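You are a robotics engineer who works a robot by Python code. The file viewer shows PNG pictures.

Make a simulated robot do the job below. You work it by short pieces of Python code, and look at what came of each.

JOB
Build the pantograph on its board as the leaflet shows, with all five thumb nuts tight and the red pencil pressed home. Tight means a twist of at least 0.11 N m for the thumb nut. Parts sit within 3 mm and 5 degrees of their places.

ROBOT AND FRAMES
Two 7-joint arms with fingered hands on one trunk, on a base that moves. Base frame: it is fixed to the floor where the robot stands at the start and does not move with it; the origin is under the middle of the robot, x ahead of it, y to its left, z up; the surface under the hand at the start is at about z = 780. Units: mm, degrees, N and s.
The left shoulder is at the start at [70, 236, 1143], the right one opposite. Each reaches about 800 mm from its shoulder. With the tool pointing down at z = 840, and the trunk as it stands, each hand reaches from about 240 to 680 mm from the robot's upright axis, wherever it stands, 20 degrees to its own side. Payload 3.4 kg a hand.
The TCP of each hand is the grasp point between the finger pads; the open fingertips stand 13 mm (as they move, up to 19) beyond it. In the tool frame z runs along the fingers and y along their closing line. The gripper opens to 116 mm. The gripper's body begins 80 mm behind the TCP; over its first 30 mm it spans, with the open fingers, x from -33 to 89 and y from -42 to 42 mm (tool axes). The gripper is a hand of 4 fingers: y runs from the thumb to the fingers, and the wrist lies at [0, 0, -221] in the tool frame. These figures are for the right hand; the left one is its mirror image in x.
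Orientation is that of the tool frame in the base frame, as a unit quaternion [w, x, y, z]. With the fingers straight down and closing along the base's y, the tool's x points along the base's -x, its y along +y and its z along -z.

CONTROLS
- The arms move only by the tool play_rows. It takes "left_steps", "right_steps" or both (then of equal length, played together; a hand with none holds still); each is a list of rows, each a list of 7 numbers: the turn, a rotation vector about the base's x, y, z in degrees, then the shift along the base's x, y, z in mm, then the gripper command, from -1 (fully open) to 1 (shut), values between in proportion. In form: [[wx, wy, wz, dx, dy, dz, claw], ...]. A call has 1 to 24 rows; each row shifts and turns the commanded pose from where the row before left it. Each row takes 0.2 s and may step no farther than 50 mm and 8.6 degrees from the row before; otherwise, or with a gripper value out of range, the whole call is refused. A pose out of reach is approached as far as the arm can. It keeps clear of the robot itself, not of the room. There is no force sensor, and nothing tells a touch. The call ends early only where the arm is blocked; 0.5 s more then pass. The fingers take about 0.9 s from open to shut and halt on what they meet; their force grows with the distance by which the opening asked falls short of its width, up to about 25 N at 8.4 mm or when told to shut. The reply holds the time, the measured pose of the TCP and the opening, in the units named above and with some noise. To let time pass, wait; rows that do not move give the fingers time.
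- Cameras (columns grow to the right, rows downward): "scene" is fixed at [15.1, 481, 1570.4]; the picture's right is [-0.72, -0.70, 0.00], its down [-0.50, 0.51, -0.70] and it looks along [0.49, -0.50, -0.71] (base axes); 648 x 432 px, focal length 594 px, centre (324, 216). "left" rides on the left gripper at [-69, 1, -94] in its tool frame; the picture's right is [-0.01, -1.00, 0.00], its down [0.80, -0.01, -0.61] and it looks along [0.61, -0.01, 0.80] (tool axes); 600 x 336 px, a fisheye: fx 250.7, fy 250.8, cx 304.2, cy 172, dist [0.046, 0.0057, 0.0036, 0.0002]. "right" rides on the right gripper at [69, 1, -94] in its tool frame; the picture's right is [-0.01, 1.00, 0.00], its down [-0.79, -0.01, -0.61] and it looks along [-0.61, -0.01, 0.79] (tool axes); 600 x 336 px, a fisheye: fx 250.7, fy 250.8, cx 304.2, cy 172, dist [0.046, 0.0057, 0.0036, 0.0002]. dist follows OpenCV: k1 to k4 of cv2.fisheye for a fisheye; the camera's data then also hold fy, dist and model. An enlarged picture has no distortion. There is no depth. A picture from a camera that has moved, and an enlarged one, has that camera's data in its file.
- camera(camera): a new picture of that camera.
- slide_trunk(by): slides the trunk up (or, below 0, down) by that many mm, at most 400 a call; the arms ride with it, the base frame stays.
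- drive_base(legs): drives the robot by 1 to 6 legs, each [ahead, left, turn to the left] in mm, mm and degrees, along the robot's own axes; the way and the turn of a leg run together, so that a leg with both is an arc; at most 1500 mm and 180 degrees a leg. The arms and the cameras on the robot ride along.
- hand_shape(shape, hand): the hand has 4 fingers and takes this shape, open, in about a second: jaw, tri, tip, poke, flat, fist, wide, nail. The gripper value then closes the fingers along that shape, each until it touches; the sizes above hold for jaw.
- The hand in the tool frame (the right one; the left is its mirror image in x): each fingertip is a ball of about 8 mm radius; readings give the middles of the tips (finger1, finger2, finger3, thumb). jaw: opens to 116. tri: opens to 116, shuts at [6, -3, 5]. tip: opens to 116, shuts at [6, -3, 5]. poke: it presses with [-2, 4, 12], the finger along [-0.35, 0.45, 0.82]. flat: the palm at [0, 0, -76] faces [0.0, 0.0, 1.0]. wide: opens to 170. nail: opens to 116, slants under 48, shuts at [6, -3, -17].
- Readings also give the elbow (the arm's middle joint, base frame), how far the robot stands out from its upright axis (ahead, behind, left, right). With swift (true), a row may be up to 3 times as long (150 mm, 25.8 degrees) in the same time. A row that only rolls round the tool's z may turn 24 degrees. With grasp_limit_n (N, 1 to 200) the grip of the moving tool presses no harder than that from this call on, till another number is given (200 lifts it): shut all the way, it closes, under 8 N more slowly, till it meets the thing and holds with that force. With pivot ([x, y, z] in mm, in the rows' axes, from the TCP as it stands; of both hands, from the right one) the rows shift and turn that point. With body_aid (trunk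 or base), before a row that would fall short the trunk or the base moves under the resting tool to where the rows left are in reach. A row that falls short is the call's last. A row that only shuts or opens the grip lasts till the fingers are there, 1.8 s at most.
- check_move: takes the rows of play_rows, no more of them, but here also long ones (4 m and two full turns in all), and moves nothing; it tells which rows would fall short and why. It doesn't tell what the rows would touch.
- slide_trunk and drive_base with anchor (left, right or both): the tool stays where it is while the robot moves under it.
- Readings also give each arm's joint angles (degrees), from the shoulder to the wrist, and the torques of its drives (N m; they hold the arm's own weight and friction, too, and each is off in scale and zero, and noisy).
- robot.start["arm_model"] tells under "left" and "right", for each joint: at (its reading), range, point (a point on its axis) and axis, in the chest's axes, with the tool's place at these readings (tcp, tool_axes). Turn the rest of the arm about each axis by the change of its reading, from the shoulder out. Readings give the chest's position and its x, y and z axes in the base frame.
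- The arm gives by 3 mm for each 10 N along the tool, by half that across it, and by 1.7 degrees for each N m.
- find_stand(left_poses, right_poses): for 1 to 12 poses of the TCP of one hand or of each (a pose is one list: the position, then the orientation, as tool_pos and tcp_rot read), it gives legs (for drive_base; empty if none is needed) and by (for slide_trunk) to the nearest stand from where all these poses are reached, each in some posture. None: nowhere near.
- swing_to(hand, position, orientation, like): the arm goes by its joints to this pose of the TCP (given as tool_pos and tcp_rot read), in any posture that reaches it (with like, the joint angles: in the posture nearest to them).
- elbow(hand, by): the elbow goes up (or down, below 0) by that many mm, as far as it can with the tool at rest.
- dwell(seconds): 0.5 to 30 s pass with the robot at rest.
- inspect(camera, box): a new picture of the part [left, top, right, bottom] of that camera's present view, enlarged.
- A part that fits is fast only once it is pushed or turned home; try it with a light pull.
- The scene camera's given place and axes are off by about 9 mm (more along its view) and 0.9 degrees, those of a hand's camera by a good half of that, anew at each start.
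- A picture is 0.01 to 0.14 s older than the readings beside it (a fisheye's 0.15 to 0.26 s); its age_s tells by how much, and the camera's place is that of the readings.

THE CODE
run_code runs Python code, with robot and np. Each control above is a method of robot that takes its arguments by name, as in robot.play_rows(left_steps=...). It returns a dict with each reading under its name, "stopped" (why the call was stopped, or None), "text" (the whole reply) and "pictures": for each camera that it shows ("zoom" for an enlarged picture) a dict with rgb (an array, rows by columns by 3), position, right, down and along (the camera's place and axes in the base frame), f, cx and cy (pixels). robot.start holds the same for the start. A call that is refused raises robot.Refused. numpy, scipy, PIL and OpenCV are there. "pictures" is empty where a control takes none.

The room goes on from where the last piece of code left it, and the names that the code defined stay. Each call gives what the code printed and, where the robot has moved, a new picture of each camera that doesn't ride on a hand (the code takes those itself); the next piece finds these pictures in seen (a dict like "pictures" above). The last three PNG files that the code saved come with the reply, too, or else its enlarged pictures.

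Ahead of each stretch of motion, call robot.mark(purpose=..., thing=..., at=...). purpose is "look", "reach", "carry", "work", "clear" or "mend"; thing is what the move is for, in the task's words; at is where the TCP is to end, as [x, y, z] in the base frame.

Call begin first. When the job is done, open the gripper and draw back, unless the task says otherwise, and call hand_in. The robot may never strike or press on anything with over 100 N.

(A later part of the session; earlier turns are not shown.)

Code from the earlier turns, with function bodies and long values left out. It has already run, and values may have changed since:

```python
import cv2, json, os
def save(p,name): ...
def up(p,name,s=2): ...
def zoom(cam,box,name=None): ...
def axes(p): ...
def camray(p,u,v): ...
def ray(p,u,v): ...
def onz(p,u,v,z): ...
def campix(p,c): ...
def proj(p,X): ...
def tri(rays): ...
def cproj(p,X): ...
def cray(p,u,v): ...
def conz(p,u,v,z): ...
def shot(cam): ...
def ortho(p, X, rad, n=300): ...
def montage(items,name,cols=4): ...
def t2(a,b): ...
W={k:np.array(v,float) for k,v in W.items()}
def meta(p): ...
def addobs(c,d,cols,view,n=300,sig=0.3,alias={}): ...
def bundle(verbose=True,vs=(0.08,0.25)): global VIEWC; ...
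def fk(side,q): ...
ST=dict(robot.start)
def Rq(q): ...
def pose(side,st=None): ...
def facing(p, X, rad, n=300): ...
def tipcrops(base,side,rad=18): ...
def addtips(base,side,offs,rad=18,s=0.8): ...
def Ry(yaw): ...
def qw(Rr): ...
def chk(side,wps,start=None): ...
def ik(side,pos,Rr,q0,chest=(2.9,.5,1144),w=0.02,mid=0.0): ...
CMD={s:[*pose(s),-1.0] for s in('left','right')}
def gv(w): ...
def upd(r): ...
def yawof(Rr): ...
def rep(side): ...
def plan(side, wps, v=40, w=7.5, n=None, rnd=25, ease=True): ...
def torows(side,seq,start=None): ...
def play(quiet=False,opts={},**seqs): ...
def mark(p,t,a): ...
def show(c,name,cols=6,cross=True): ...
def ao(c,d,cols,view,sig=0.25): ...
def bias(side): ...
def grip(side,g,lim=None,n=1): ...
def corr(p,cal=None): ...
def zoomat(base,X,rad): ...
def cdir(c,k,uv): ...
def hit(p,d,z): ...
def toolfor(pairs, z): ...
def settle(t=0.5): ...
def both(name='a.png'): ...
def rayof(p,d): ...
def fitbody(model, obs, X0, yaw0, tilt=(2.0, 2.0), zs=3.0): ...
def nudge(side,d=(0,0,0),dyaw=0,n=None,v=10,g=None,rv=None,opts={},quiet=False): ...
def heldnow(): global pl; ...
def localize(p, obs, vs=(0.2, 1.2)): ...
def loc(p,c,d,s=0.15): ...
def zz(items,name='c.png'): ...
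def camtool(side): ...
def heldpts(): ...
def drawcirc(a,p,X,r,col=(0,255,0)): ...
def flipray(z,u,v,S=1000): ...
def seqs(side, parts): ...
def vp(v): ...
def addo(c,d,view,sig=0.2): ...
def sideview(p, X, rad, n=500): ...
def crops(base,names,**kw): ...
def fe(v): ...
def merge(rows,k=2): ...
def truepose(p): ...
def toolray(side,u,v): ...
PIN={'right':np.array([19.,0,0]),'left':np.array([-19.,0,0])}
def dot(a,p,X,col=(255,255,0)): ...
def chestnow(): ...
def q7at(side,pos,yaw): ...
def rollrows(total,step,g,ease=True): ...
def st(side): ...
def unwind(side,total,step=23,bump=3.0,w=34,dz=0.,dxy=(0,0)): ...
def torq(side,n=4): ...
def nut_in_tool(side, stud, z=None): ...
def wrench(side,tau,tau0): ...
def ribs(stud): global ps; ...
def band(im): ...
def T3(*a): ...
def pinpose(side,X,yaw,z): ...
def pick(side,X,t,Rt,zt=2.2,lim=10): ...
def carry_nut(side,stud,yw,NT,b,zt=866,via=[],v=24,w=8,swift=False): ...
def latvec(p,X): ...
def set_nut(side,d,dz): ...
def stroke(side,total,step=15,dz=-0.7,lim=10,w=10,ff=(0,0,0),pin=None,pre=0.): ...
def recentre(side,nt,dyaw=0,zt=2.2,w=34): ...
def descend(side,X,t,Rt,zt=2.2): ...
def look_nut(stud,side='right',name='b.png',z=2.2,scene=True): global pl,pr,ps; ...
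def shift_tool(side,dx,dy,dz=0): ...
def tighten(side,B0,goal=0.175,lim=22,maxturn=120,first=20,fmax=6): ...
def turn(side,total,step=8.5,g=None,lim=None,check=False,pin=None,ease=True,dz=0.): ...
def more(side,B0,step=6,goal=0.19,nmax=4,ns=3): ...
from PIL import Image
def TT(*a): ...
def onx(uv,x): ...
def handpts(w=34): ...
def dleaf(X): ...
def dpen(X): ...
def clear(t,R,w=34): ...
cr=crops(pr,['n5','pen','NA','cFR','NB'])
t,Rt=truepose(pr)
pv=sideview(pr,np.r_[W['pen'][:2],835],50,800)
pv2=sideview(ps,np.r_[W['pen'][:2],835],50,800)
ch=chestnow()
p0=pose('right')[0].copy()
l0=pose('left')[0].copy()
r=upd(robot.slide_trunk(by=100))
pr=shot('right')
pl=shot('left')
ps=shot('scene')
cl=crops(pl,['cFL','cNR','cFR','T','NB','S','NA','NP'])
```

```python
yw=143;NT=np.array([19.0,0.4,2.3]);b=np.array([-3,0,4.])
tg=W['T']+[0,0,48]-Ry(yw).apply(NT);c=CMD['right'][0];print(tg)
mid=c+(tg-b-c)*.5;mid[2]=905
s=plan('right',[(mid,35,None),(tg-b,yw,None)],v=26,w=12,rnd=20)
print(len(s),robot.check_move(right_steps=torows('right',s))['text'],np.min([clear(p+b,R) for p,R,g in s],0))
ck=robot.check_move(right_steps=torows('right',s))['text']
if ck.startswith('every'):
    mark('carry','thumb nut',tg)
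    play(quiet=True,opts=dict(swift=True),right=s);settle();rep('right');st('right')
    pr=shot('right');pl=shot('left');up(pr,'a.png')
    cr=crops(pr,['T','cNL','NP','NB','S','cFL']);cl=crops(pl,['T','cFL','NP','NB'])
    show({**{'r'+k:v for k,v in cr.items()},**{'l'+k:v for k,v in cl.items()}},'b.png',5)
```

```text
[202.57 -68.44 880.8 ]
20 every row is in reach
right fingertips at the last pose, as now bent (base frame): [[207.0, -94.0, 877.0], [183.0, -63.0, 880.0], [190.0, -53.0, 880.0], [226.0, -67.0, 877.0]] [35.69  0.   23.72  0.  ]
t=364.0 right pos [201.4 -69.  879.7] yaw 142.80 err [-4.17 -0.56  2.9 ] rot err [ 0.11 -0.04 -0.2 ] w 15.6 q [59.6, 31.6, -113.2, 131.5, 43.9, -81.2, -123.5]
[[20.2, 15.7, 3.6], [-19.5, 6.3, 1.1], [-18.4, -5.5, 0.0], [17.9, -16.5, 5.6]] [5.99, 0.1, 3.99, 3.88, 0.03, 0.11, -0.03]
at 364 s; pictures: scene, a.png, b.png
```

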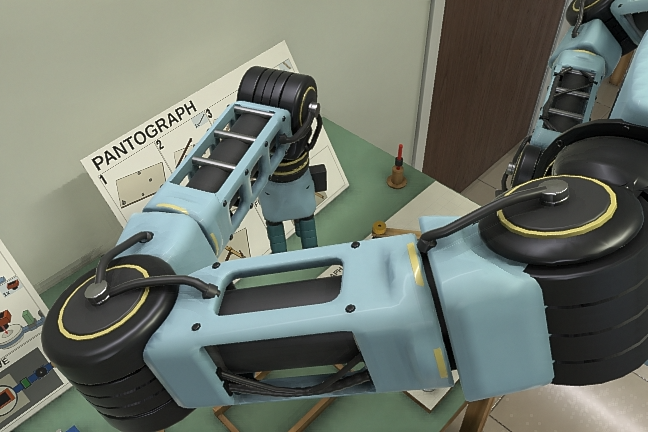

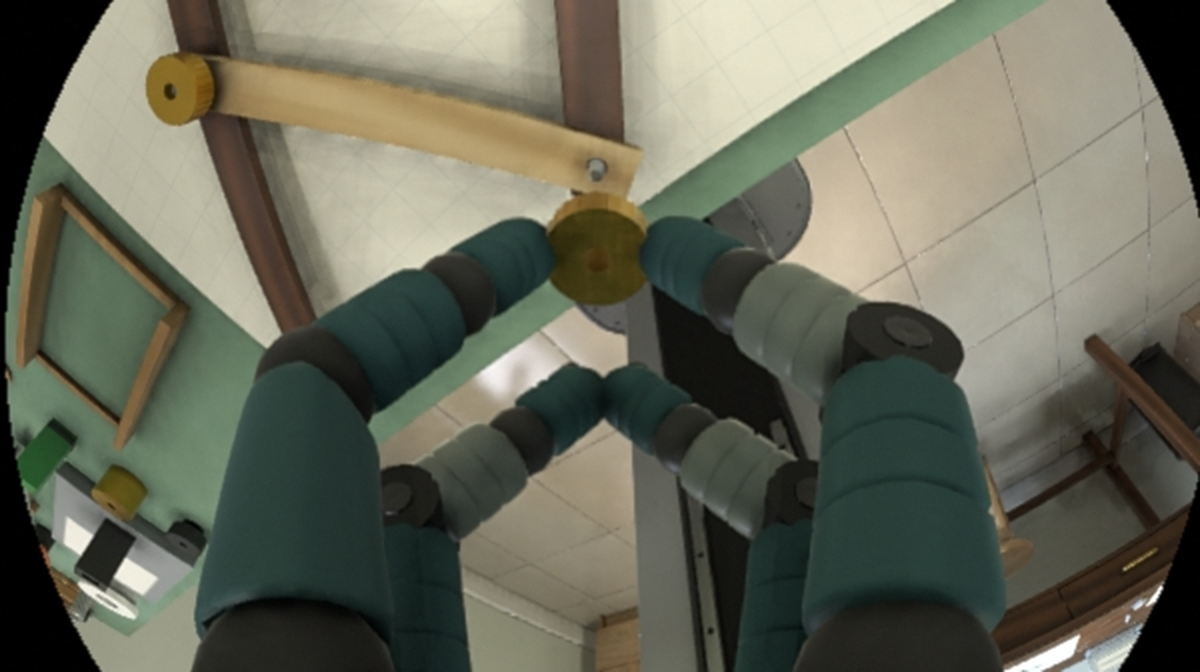

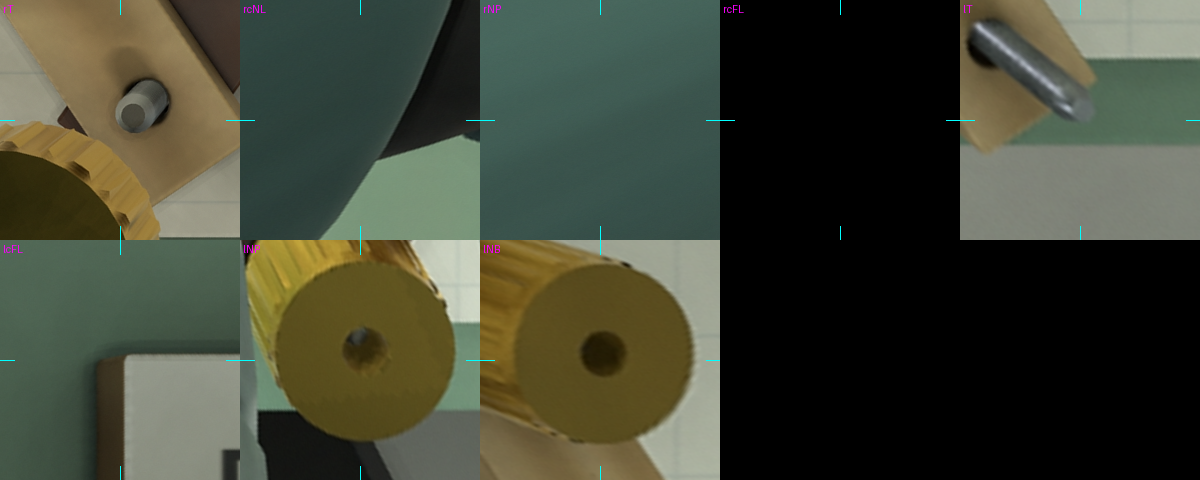

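```python
loc(pl,cl,dict(cFL=(124,354),NP=(365,351)))
W['NM']=np.array([333.,0,832.9])
cr.update(crops(pr,['NM']));cl.update(crops(pl,['NM']))
print('left T',hit(pl,cdir(cl,'T',(1083,111)),830.5),'NB',hit(pl,cdir(cl,'NB',(604,353.5)),832.9))
show({'rNM':cr['NM'],'lNM':cl['NM']},'b.png',2)
montage([(cv2.resize(nut_in_tool('right','T',z=2.3),(600,600)),'own'),(sideview(pl,W['T']+[0,0,22],36,600),'left')],'a.png',2)
```

```text
view [-0.01 -0.1   0.01 -0.49  0.02 -0.25] res [0.   0.01]
left T [217.42 -80.09 830.5 ] NB [ 332.34 -160.77  832.9 ]
at 364 s; pictures: b.png, a.png
```

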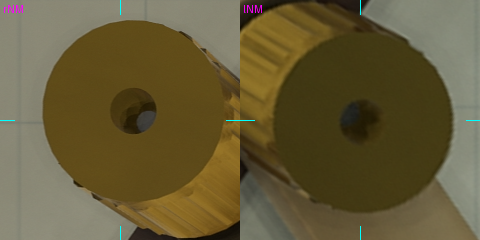

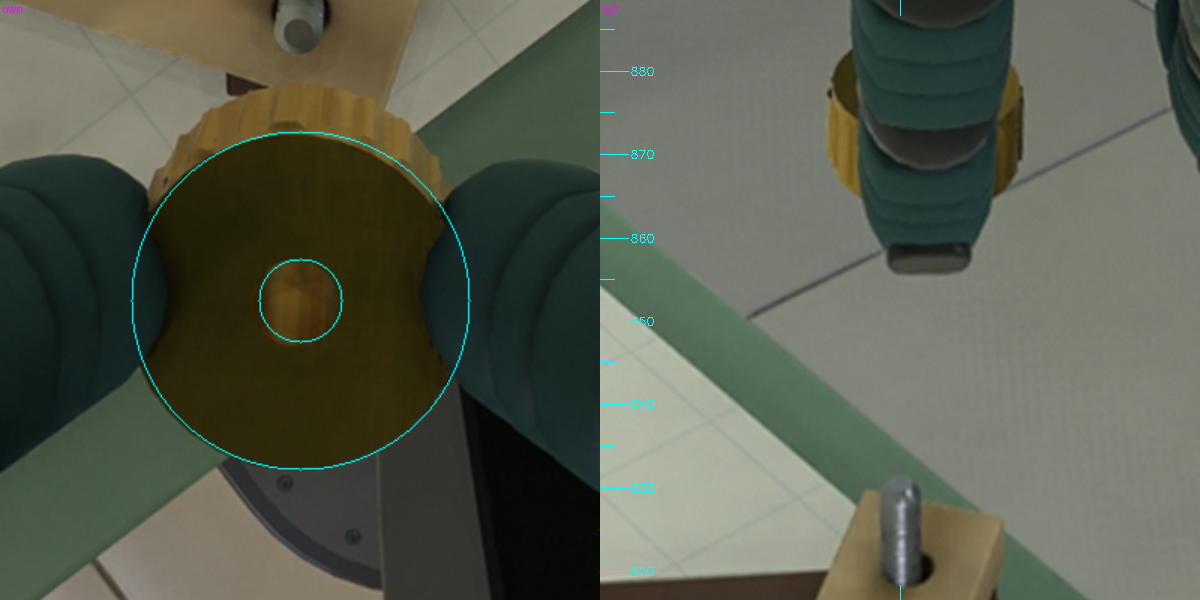

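```python
W['NM']=hit(pl,cdir(cl,'NM',(364,122)),832.9);print(W['NM'])
W['T']=np.array([217.42,-80.1,830.5])
loc(pr,cr,dict(T=(133,115),NM=(133.5,111)))
t,Rt=truepose(pr);NT=np.array([18.8,0.0,2.4]);Xn=t+Rt.apply(NT);d=W['T']-Xn;lv=latvec(pl,W['T']);print(Xn,d,lv,d@lv)
dd=d.copy();dd[:2]+=lv[:2]*(-2.9-d@lv)*0.6;dd[2]=d[2]+15.0;print(dd)
if np.hypot(*dd[:2])<6:
    c=CMD['right'][0];mark('carry','thumb nut',t+dd)
    s=seqs('right',[([(c+dd*[1,1,.35],None,None)],dict(n=1)),([(c+dd,None,None)],dict(n=3))])
    play(quiet=True,right=s);settle();rep('right')
    look_nut('T','right','a.png',z=2.4,scene=False)
    cr=crops(pr,['NM','NB','S']);show(cr,'b.png',3)
```

```text
[332.75  -0.5  832.9 ]
view [-0.11  0.01  0.   -0.93  0.77  1.54] res [0.04 0.03]
right true [199.1  -68.18 880.33] true-cmd [-6.47  0.26  3.53] [ 0.16 -0.02 -0.21] true-read [-2.3   0.82  0.63]
[214.08 -79.54 877.9 ] [  3.34  -0.56 -47.4 ] [-0.77  0.64  0.  ] -2.938980156314096
[  3.33  -0.55 -32.4 ]
t=365.8 right pos [205.3 -69.9 847.3] yaw 142.80 err [-3.6  -0.92  2.9 ] rot err [ 0.11 -0.04 -0.2 ] w 15.6 q [57.3, 30.7, -115.2, 125.7, 41.1, -77.0, -125.1]
at 366 s; pictures: scene, a.png, b.png
```

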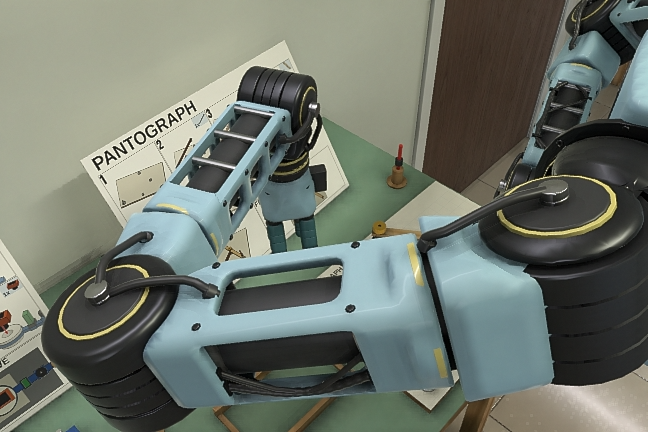

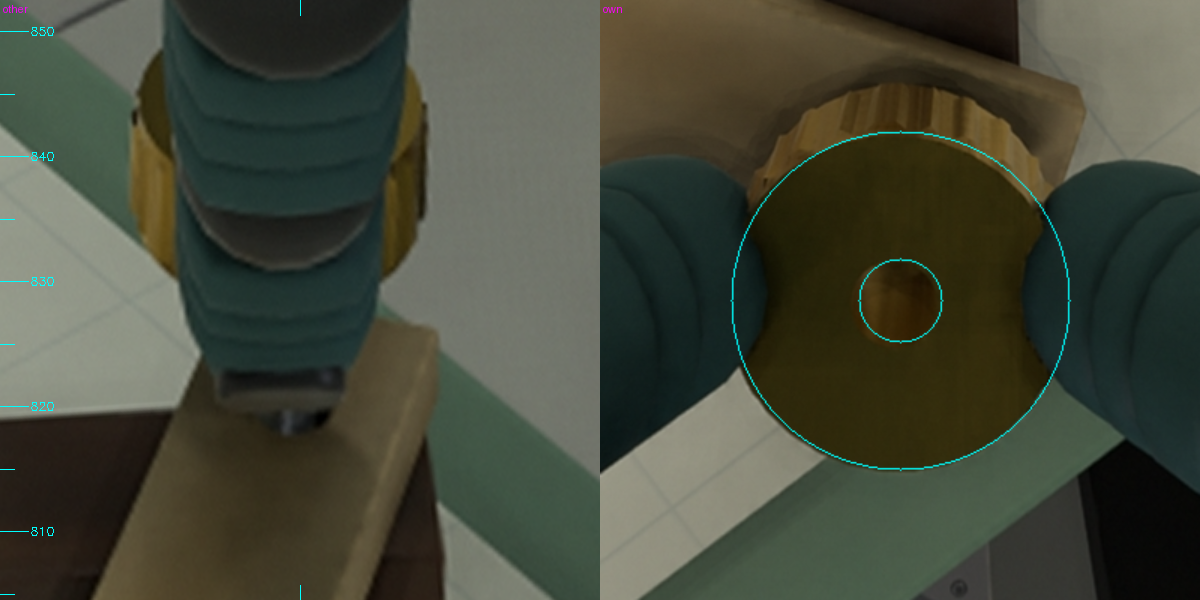

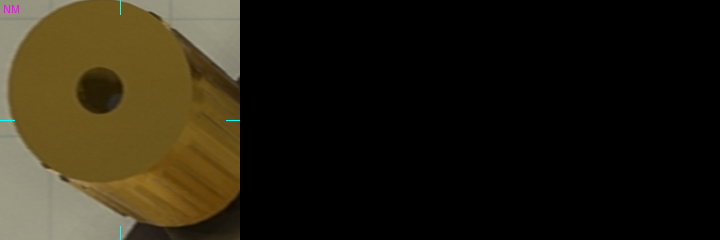

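```python
oc,Ac=camtool('right');o=t+Rt.apply(oc);X=W['T']+[-2.1,-15.86,0];W['cT']=o+(X-o)*(o[2]-820.4)/(o[2]-830.5);print(W['cT'])
cr.update(crops(pr,['cT']));show(cr,'b.png',3)
```

```text
[212.81 -94.95 820.4 ]
at 366 s; pictures: b.png
```

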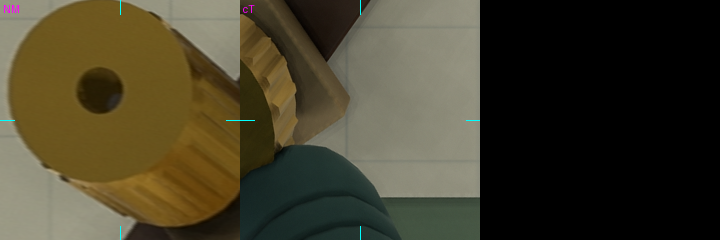

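```python
loc(pr,cr,dict(cT=(356,105),NM=(100,90.5)))
t,Rt=truepose(pr);Xn=t+Rt.apply(NT);d=W['T']-Xn;print(Xn,d,'lat',d@lv,'along',d@np.cross([0,0,1.],lv))
```

```text
view [-0.09  0.14  0.16  1.32  0.25  2.01] res [0.03 0.04]
right true [203.39 -68.1  848.73] true-cmd [-5.52  0.88  4.33] [ 0.08  0.16 -0.25] true-read [-1.91  1.8   1.43]
[218.34 -79.48 846.28] [ -0.92  -0.62 -15.78] lat 0.3203473605124525 along 1.0639980462078418
at 366 s; pictures: none, as the robot has not moved
```

```python
mark('carry','thumb nut',t+[-1,-.65,-2.3])
nudge('right',(-0.9,-0.65,-2.3),n=2,quiet=True);settle();rep('right')
look_nut('T','right','a.png',z=2.4,scene=False)
cr=crops(pr,['NM','cT']);show(cr,'b.png',2)
```

```text
t=367.3 right pos [204.7 -69.9 846.4] yaw 142.80 err [-3.3  -0.27  4.3 ] rot err [ 0.11 -0.04 -0.2 ] w 14.8 q [57.1, 30.7, -115.5, 125.5, 40.8, -76.8, -125.1]
at 367 s; pictures: scene, a.png, b.png
```

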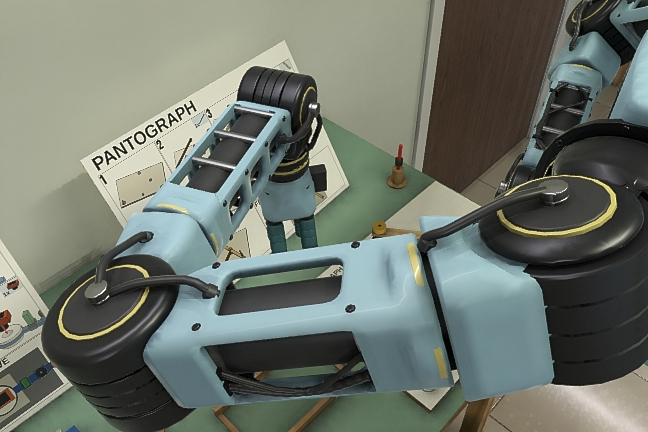

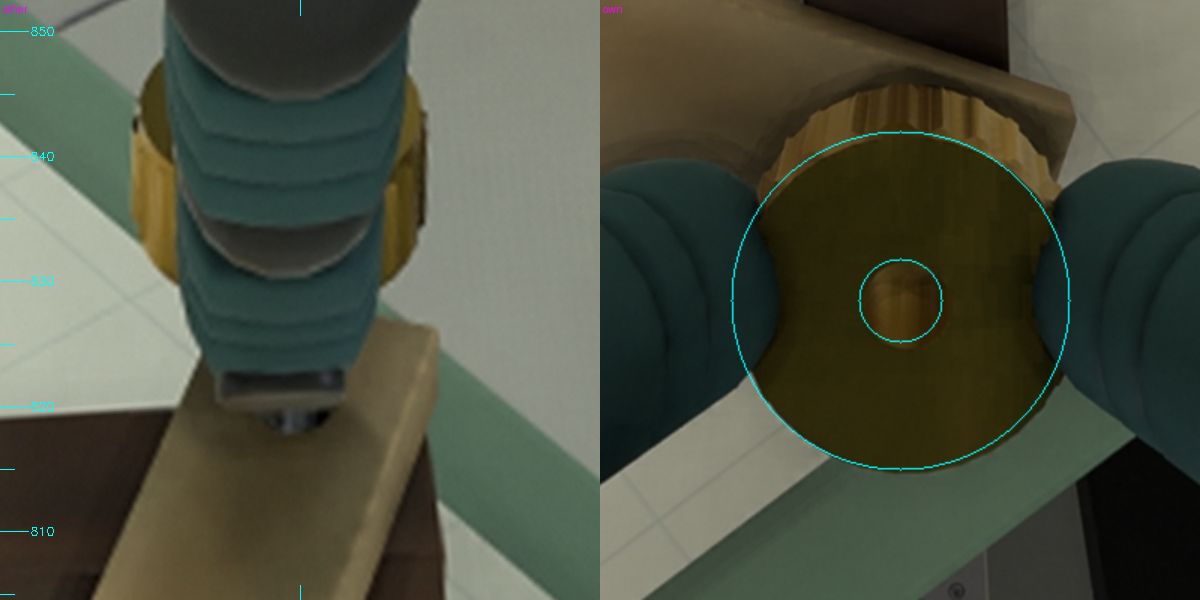

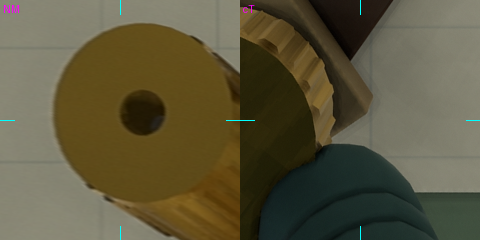

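```python
loc(pr,cr,dict(cT=(377,103),NM=(143,112)))
t,Rt=truepose(pr);Xn=t+Rt.apply([18.8,0.1,2.8]);d=W['T']-Xn;print(Xn,d,'lat',d@lv,'along',d@np.cross([0,0,1.],lv));st('right')
t_,Rr=pose('right');z=zoomat(pr,t_+Rr.apply([19,0,5]),26);Image.fromarray(np.asarray(z['rgb']).astype(np.uint8)).resize((900,900)).save('a.png')
```

```text
view [-0.14 -0.03  0.01 -0.41  2.35  0.73] res [0.04 0.  ]
right true [202.44 -69.06 846.17] true-cmd [-5.56  0.58  4.07] [ 0.23 -0.03 -0.26] true-read [-2.26  0.84 -0.23]
[217.34 -80.51 843.33] [  0.08   0.41 -12.83] lat 0.20148578443789802 along -0.36313574133340515
[[18.9, 17.1, 3.8], [-19.5, 6.3, 1.1], [-18.4, -5.5, 0.0], [17.8, -15.6, 4.7]] [6.03, -0.03, 4.06, 4.24, 0.09, 0.18, -0.03]
at 367 s; pictures: a.png
```

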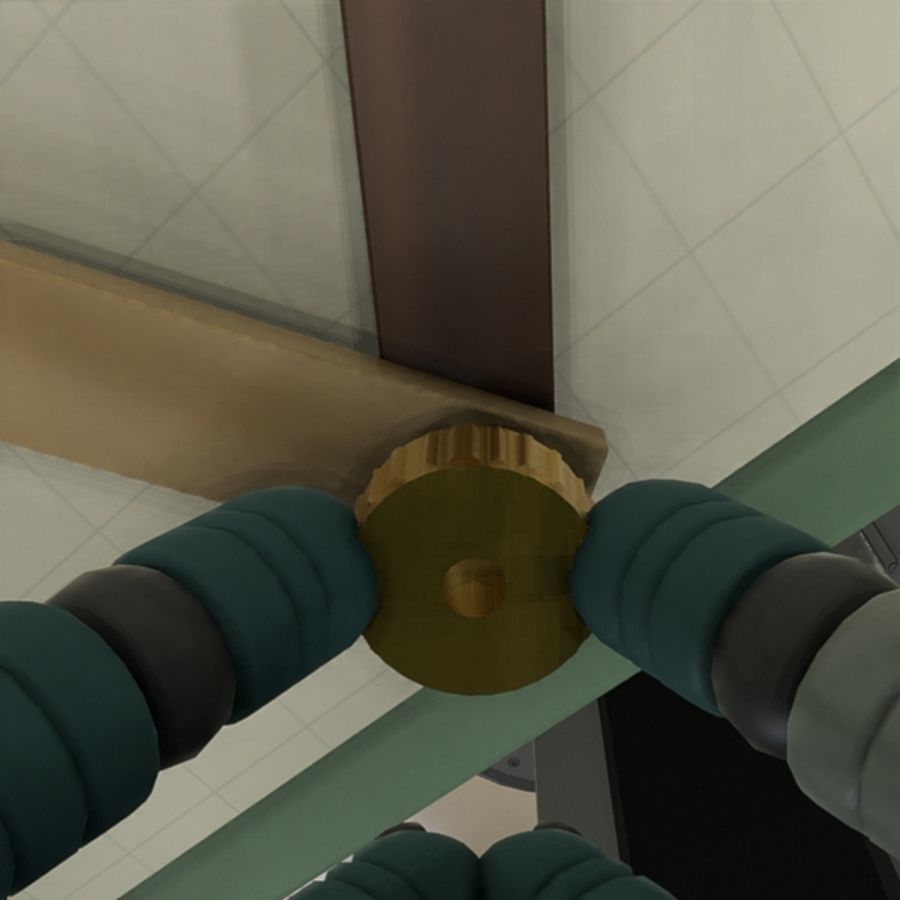

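```python
c=CMD['right'][0];mark('carry','thumb nut',t+[0.2,0.7,-5])
s=seqs('right',[([(c+[0.2,0.65,-0.5],None,None)],dict(n=1)),([(c+[0.2,0.65,-5],None,None)],dict(n=3))])
play(quiet=True,right=s);settle();rep('right');st('right')
look_nut('T','right','a.png',z=2.4,scene=False)
```

```text
t=368.9 right pos [203.9 -70.4 841.4] yaw 142.80 err [-4.3  -1.42  4.3 ] rot err [ 0.11 -0.04 -0.2 ] w 14.3 q [56.7, 30.5, -115.8, 124.7, 40.3, -76.3, -125.2]
[[18.9, 17.1, 3.8], [-19.5, 6.3, 1.1], [-18.4, -5.5, 0.0], [17.8, -15.6, 4.7]] [6.22, -0.3, 4.18, 3.97, 0.04, 0.17, 0.04]
at 369 s; pictures: scene, a.png
```

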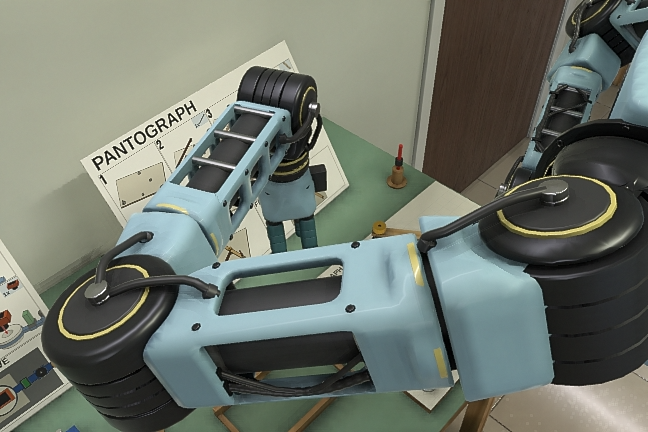

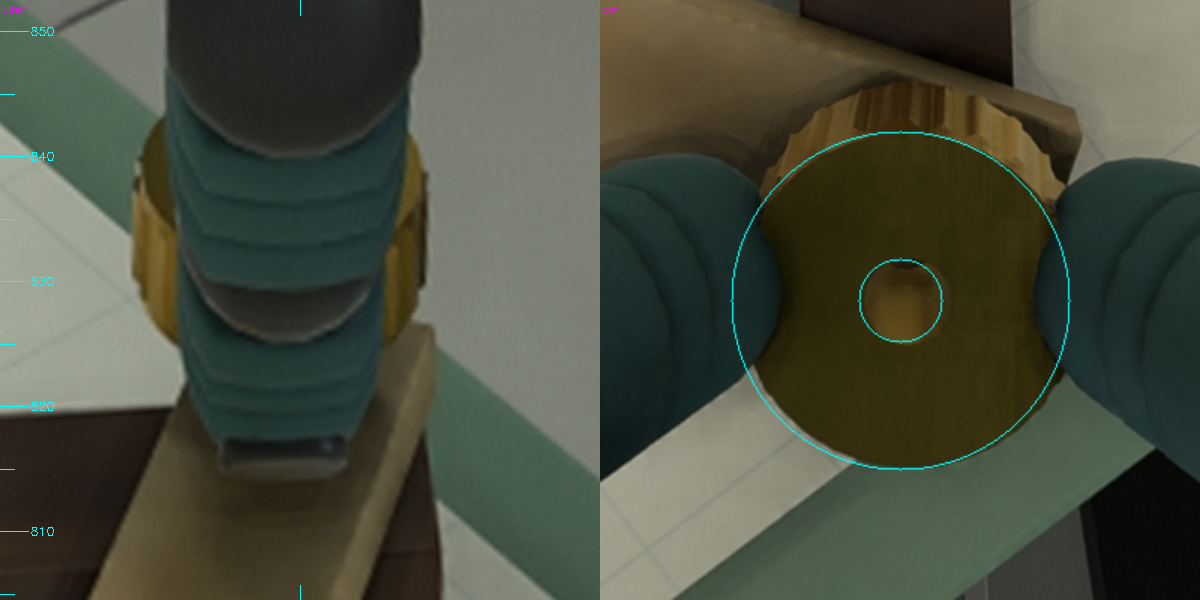

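```python
print(turn('right',-200,check=True)[:200])
mark('work','thumb nut',pose('right')[0]+[0,0,-3])
nudge('right',(-0.3,0.25,-3.1),n=2,quiet=True)
stroke('right',-288,dz=-0.6,ff=(0.3,0.4,-0.8))
settle();look_nut('T','right','b.png',z=2.4,scene=False)
```

```text
Traceback (most recent call last):
  File "code155", line 1, in <module>
    print(turn('right',-200,check=True)[:200])
          ~~~~^^^^^^^^^^^^^^^^^^^^^^^^^
  File "code111", line 7, in turn
    if check: return robot.check_move(**kw)['text']
                     ~~~~~~~~~~~~~~~~^^^^^^
Refused: the rows must be a list of 1 to 24 entries
at 369 s; pictures: none, as the robot has not moved
```

```python
off=CMD['right'][1].apply(PIN['right'])
ck=robot.check_move(right_steps=[[0,0,-24,0,0,-0.3,gv(10)]]*12,pivot=[float(x) for x in off])['text'];print(ck[:400])
if ck.startswith('every'):
    mark('work','thumb nut',pose('right')[0]+[0,0,-3])
    nudge('right',(-0.3,0.25,-3.1),n=2,quiet=True)
    stroke('right',-288,dz=-0.6,ff=(0.3,0.4,-0.8))
    settle();look_nut('T','right','b.png',z=2.4,scene=False)
```

```text
every row is in reach
right fingertips at the last pose, as now bent (base frame): [[230.0, -95.0, 834.0], [192.0, -108.0, 837.0], [185.0, -98.0, 837.0], [210.0, -69.0, 833.0]]
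[[19.1, 15.5, 4.4], [-19.5, 6.3, 1.1], [-18.4, -5.5, 0.0], [17.8, -15.6, 4.7]] [0.95, 0.79, 0.69, 5.24, -0.17, 0.09, 0.08]
t=374.3 right pos [204.8 -91.2 837.3] yaw -144.98 err [-3.01 -0.53  4.7 ] rot err [0.01 0.36 0.02] w 13.7 q [-13.0, 27.8, -50.5, 126.1, 6.9, -96.3, 111.1]
at 375 s; pictures: scene, b.png
```

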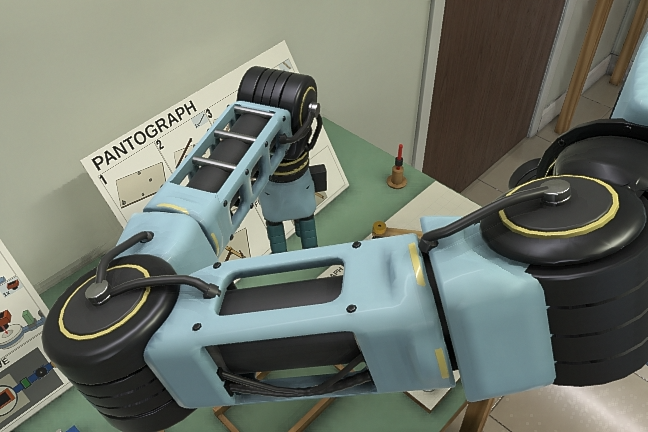

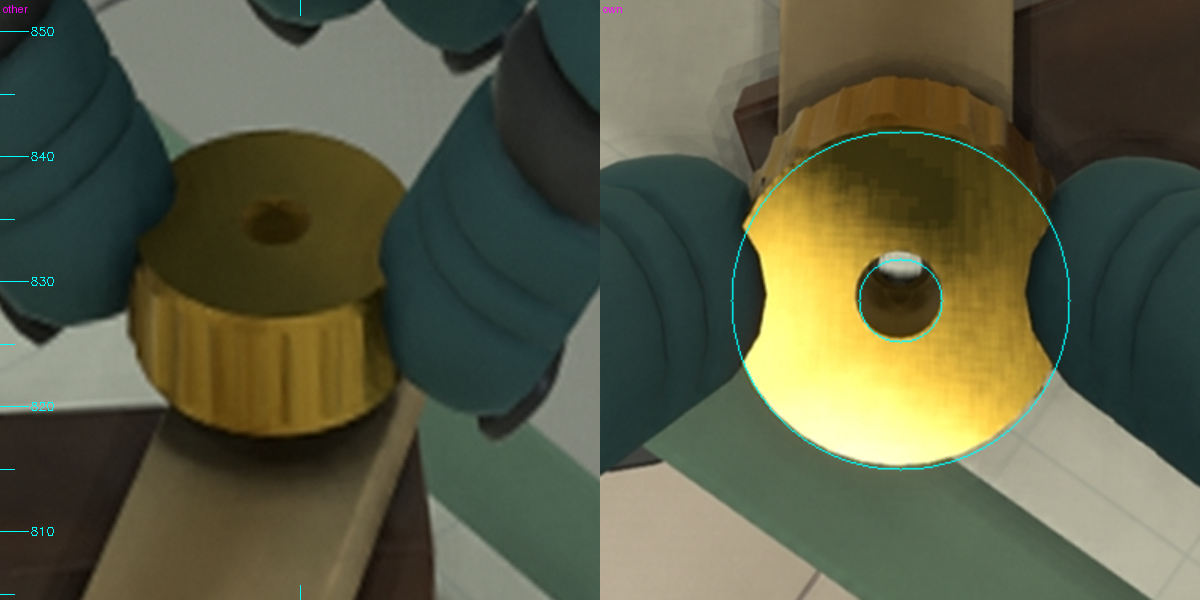

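```python
mark('work','thumb nut',pose('right')[0])
unwind('right',300,dz=0.8,dxy=(-0.5,-0.2));settle();rep('right');st('right')
look_nut('T','right','a.png',z=2.2,scene=False)
```

```text
t=379.9 right pos [202.9 -75.4 836.2] yaw 155.04 err [-2.75 -3.46  2.8 ] rot err [-0.   -0.    0.04] w 33.4 q [59.9, 29.5, -119.6, 124.5, 40.9, -73.6, -135.2]
[[19.0, 24.0, 5.0], [-18.6, 25.0, 4.3], [-18.6, -25.2, 5.4], [17.9, -24.8, 5.2]] [5.76, -0.51, 3.92, 3.09, 0.04, 0.07, 0.05]
at 380 s; pictures: scene, a.png
```

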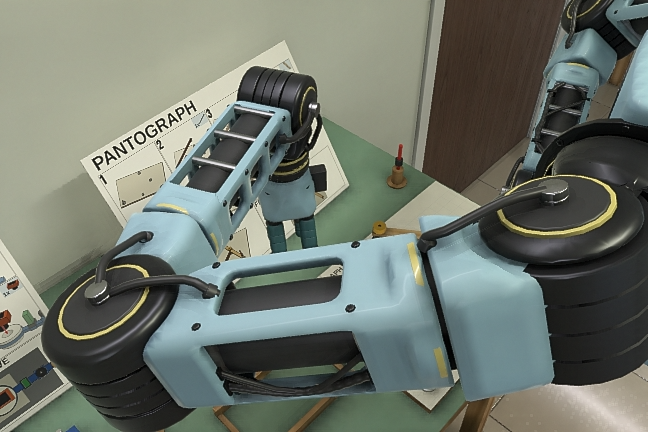

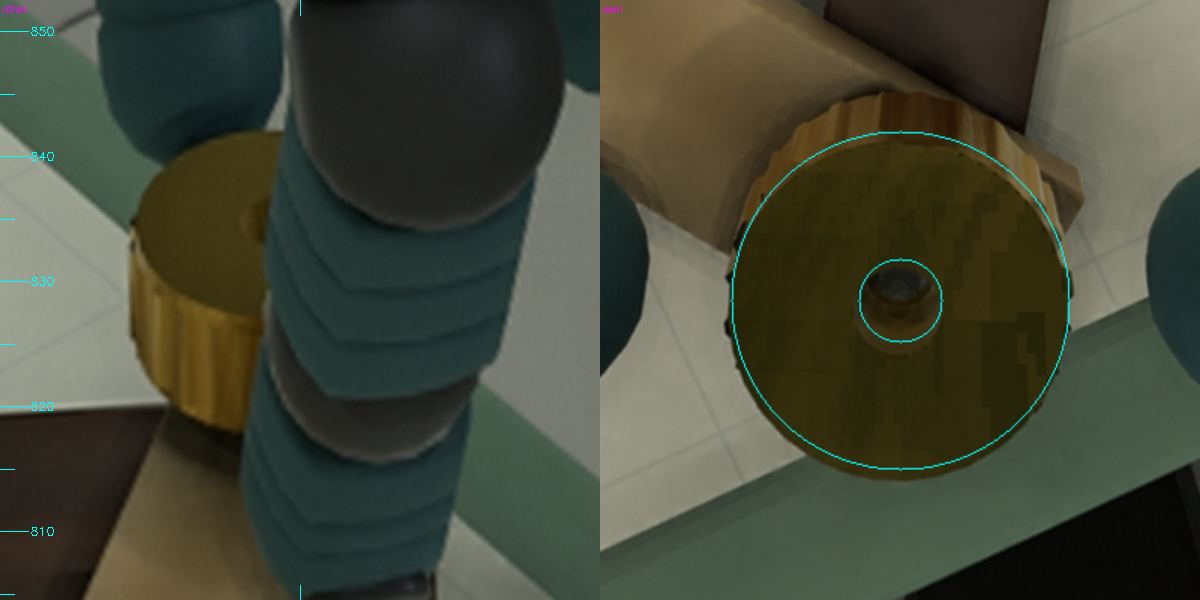

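```python
mark('work','thumb nut',pose('right')[0])
stroke('right',-322,dz=-0.7,ff=(0.0,0.5,-0.8))
pl=shot('left');a1=sideview(pl,W['T']+[0,0,-2],24,600)
unwind('right',322,dz=0.8,dxy=(-0.4,-0.3))
stroke('right',-322,dz=-0.6,ff=(0.3,0.4,-0.8))
pl=shot('left');a2=sideview(pl,W['T']+[0,0,-2],24,600)
unwind('right',280,dz=0.6,dxy=(-0.3,-0.3));settle();rep('right');st('right')
look_nut('T','right','b.png',z=2.2,scene=False);montage([(a1,'after2'),(a2,'after3')],'a.png',2)
```

```text
[[19.2, 15.5, 3.7], [-18.7, 6.8, 0.1], [-18.7, -6.4, 0.4], [18.4, -16.9, 4.8]] [-0.54, -0.95, 0.73, 5.86, -0.02, 0.03, 0.05]
t=385.7 right pos [201.4 -84.8 835.8] yaw -167.03 err [-2.96 -1.06  3.9 ] rot err [-0.13  0.1  -0.03] w 15.9 q [-18.7, 22.0, -46.4, 125.4, 0.7, -97.0, 127.3]
[[18.5, 16.9, 4.1], [-19.1, 6.9, 3.0], [-19.1, -9.7, 2.5], [18.3, -17.1, 4.0]] [-0.62, -0.38, 0.25, 5.43, -0.01, 0.12, 0.04]
t=396.0 right pos [201.  -85.6 835.8] yaw -167.03 err [-3.26 -1.96  4.5 ] rot err [-0.04  0.34 -0.03] w 17.2 q [-18.4, 22.3, -46.5, 125.3, 1.3, -96.8, 127.7]
t=400.9 right pos [213.6 -64.2 835.2] yaw 112.84 err [-1.45 -2.02  3.3 ] rot err [ 0.19 -0.13 -0.16] w 33.9 q [49.8, 31.6, -108.8, 122.0, 38.4, -79.2, -101.0]
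[[19.4, 25.6, 3.8], [-19.0, 25.4, 5.4], [-19.2, -24.9, 3.9], [17.0, -25.1, 5.0]] [6.39, -0.09, 3.7, 3.71, 0.06, 0.24, -0.03]
at 401 s; pictures: scene, b.png, a.png
```

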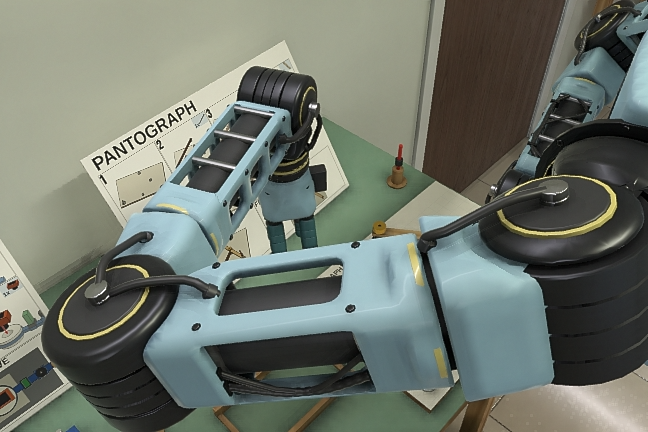

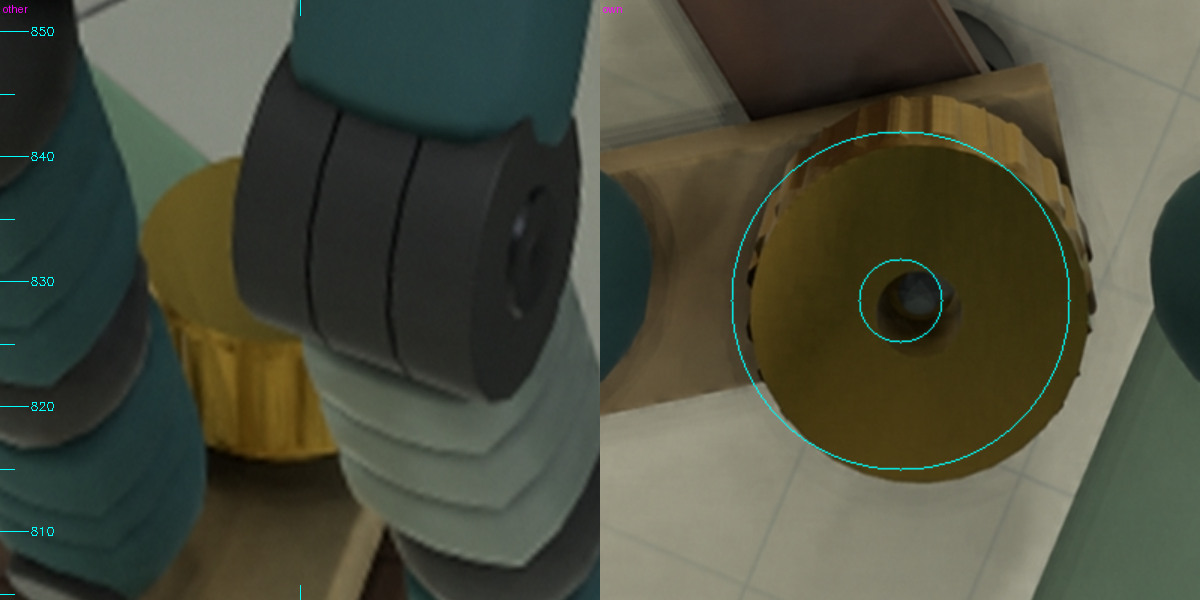

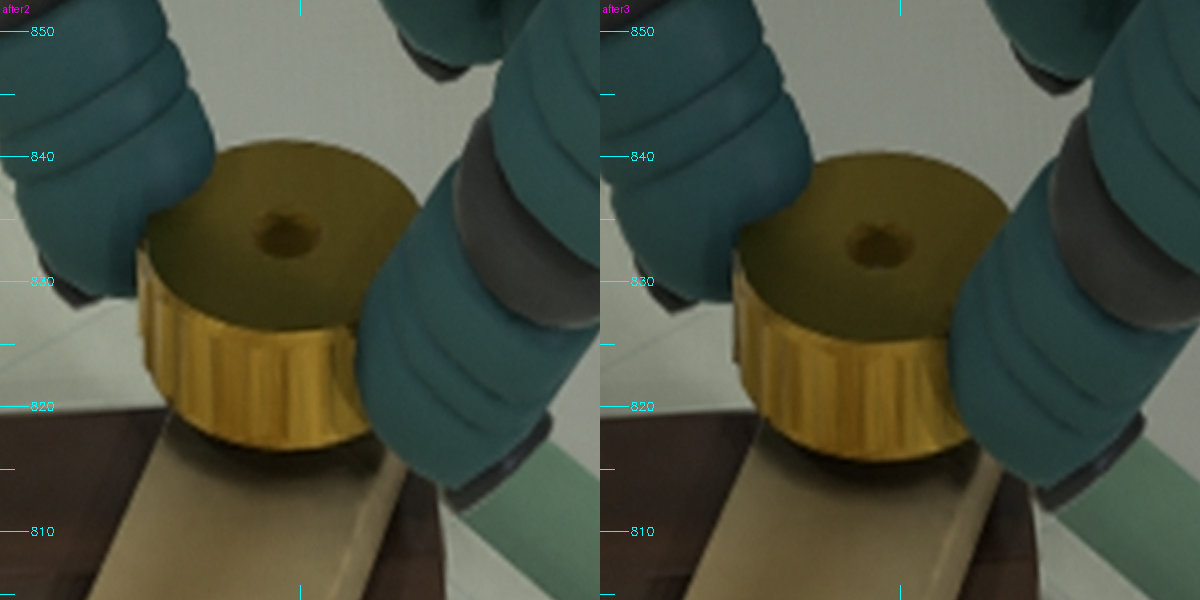

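```python
mark('work','thumb nut',pose('right')[0])
recentre('right',np.array([18.3,1.1,2.3]))
T0=np.vstack([ST['right_joint torques'],torq('right',2)]);B0=T0.mean(0);print(T0)
B0[6]=0.035
stroke('right',-100,step=12,dz=-0.2,lim=25);settle()
print(wrench('right',ST['right_joint torques'],B0))
tot=tighten('right',B0,maxturn=110,first=12,goal=0.16,lim=25)
T=torq('right',2);print(T[:,6],wrench('right',T.mean(0),B0),ST['right_joint angles'])
look_nut('T','right','b.png',z=2.2,scene=False)
```

```text
t=401.9 right pos [212.1 -63.1 835.8] yaw 112.68 err [-1.66 -1.13  4.  ] rot err [ 0.03 -0.16 -0.32] w 33.9 q [49.6, 31.4, -108.9, 122.2, 38.1, -79.3, -100.6]
[[19.4, 25.6, 3.8], [-19.0, 25.4, 5.4], [-19.2, -24.9, 3.9], [17.0, -25.1, 5.0]] [5.55, -0.23, 3.95, 3.76, 0.09, 0.17, 0.06]
[[ 5.55 -0.23  3.95  3.76  0.09  0.17  0.06]
 [ 5.99 -0.3   4.01  3.95  0.08  0.15  0.06]
 [ 5.87 -0.31  3.63  3.99  0.    0.08  0.03]]
[[19.6, 16.2, 4.1], [-19.0, 4.8, -0.4], [-18.5, -5.7, -0.4], [19.0, -14.8, 2.7]] [4.2, 0.75, 3.66, 4.76, 0.06, 0.23, 0.09]
t=406.1 right pos [237.1 -76.8 836.1] yaw 12.63 err [-2.6  -1.62  4.5 ] rot err [ 0.    0.   -0.37] w 19.1 q [29.0, 36.5, -85.4, 120.8, 31.5, -86.9, -18.8]
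[ 0.21 -0.49 -0.42  0.01]
12 [ 0.14 -0.02  0.15  0.01] [0.01] [19.6, 16.2, 4.1] [18.4, -15.1, 2.8]
24 [ 0.1  -0.35 -0.66  0.05] [0.05] [19.6, 16.2, 4.1] [18.4, -15.1, 2.8]
36 [-0.74  0.21 -0.95 -0.03] [-0.03] [19.6, 16.2, 4.1] [18.1, -15.2, 2.7]
48 [ 0.63 -0.04  0.19  0.01] [0.01] [19.6, 16.2, 4.1] [18.1, -15.2, 2.7]
60 [-0.15 -0.08  0.89  0.02] [0.02] [19.6, 16.2, 4.1] [18.1, -15.2, 2.7]
72 [ 0.28 -0.83  0.22  0.01] [0.01] [19.6, 16.2, 4.1] [18.1, -15.2, 2.7]
84 [ 0.64 -1.43 -0.49  0.1 ] [0.13 0.07] [19.1, 15.8, 2.6] [18.0, -15.3, 2.9]
92 [ 0.93 -1.92 -0.89  0.14] [0.15 0.12] [19.0, 16.1, 3.8] [18.2, -16.4, 3.7]
97 [-0.17 -1.41 -0.26  0.21] [0.2  0.21] [19.0, 16.1, 3.8] [18.2, -16.4, 3.7]
[0.19 0.14] [-0.12 -1.36  0.09  0.15] [3.9, 36.7, -63.3, 125.0, 19.2, -92.9, 62.2]
at 418 s; pictures: scene, b.png
```

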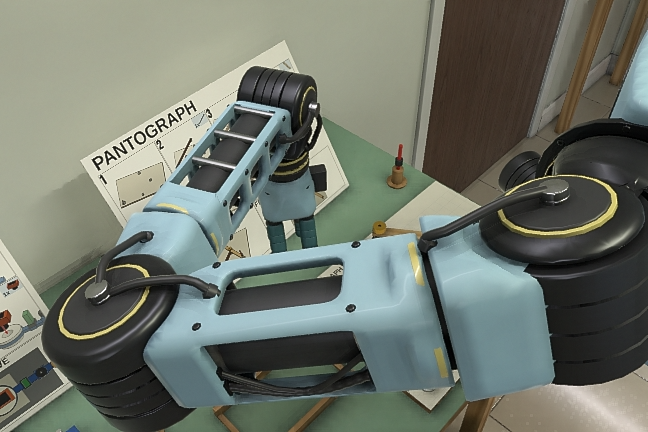

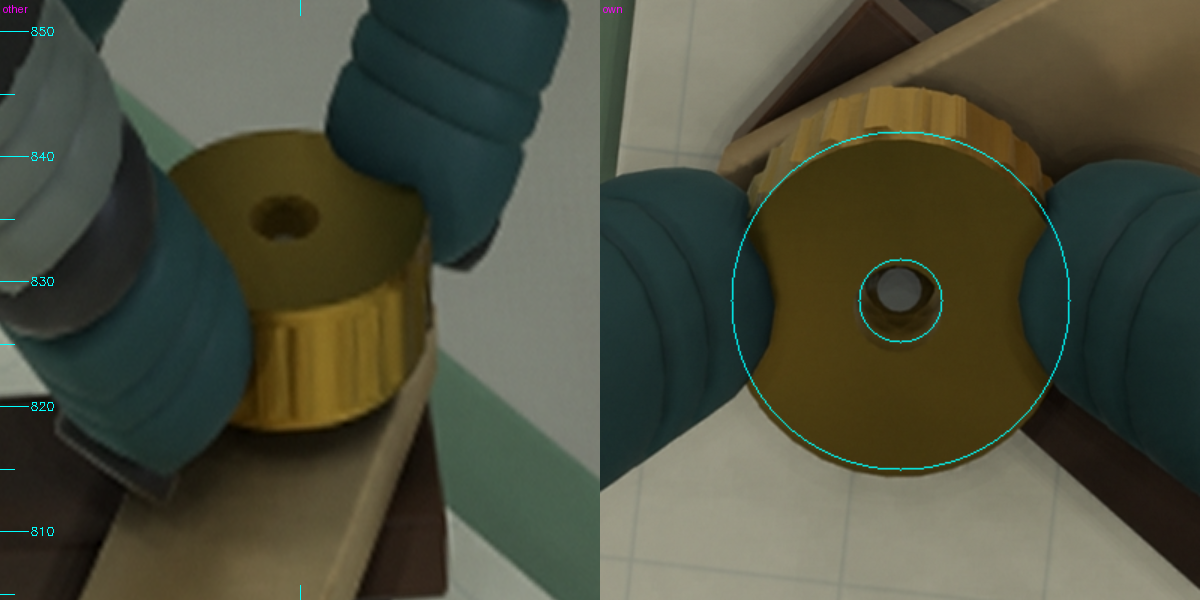

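```python
mark('work','thumb nut',pose('right')[0])
turn('right',-6,ease=False,dz=-1.2)
T=np.vstack([ST['right_joint torques'],torq('right',2)]);print(T[:,6],wrench('right',T.mean(0),B0))
look_nut('T','right','b.png',z=2.2,scene=False)
```

```text
[0.29 0.22 0.18] [ 0.26 -1.02 -0.22  0.21]
at 420 s; pictures: scene, b.png
```

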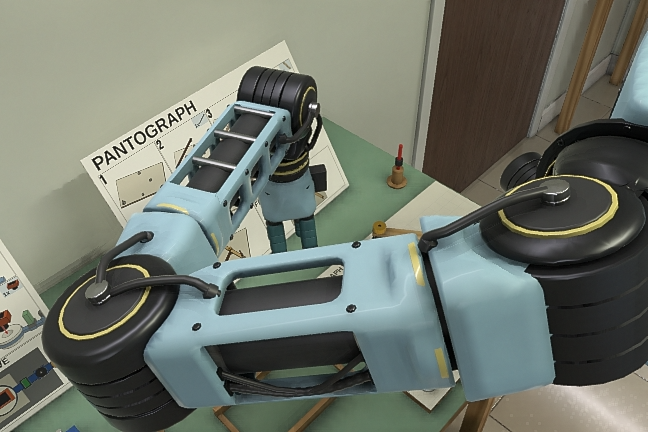

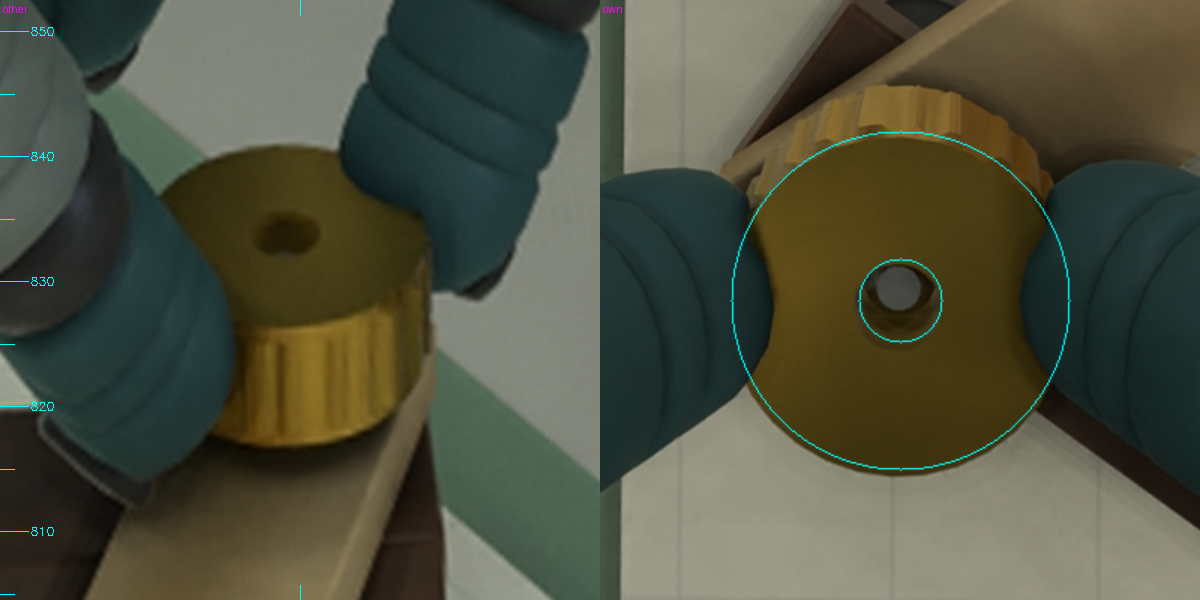

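```python
mark('clear','thumb nut',pose('right')[0])
grip('right',gv(34));settle();st('right')
pr=shot('right');pl=shot('left');up(pr,'a.png')
W['NT']=np.array([217.4,-80.1,832.9])
cr=crops(pr,['NT','S','NB','cNR','NM']);cl=crops(pl,['NT','cFL','NP','NB','S','NM','NA'])
show({**{'r'+k:v for k,v in cr.items()},**{'l'+k:v for k,v in cl.items()}},'b.png',6)
montage([(sideview(pr,np.array([217,-241,820.]),34,700),'r')],'c.png',1)
```

```text
t=420.7 right pos [218.2 -99.2 835.3] yaw -90.00 err [-2.99 -0.75  5.12] rot err [0.   0.16 0.  ] w 34.6 q [1.9, 36.3, -61.8, 125.1, 18.1, -92.8, 67.3]
[[19.7, 24.9, 5.3], [-18.7, 24.8, 4.2], [-18.8, -25.4, 4.3], [18.6, -25.1, 3.4]] [2.26, 0.99, 1.79, 5.02, 0.17, 0.16, 0.03]
at 421 s; pictures: scene, a.png, b.png, c.png
```

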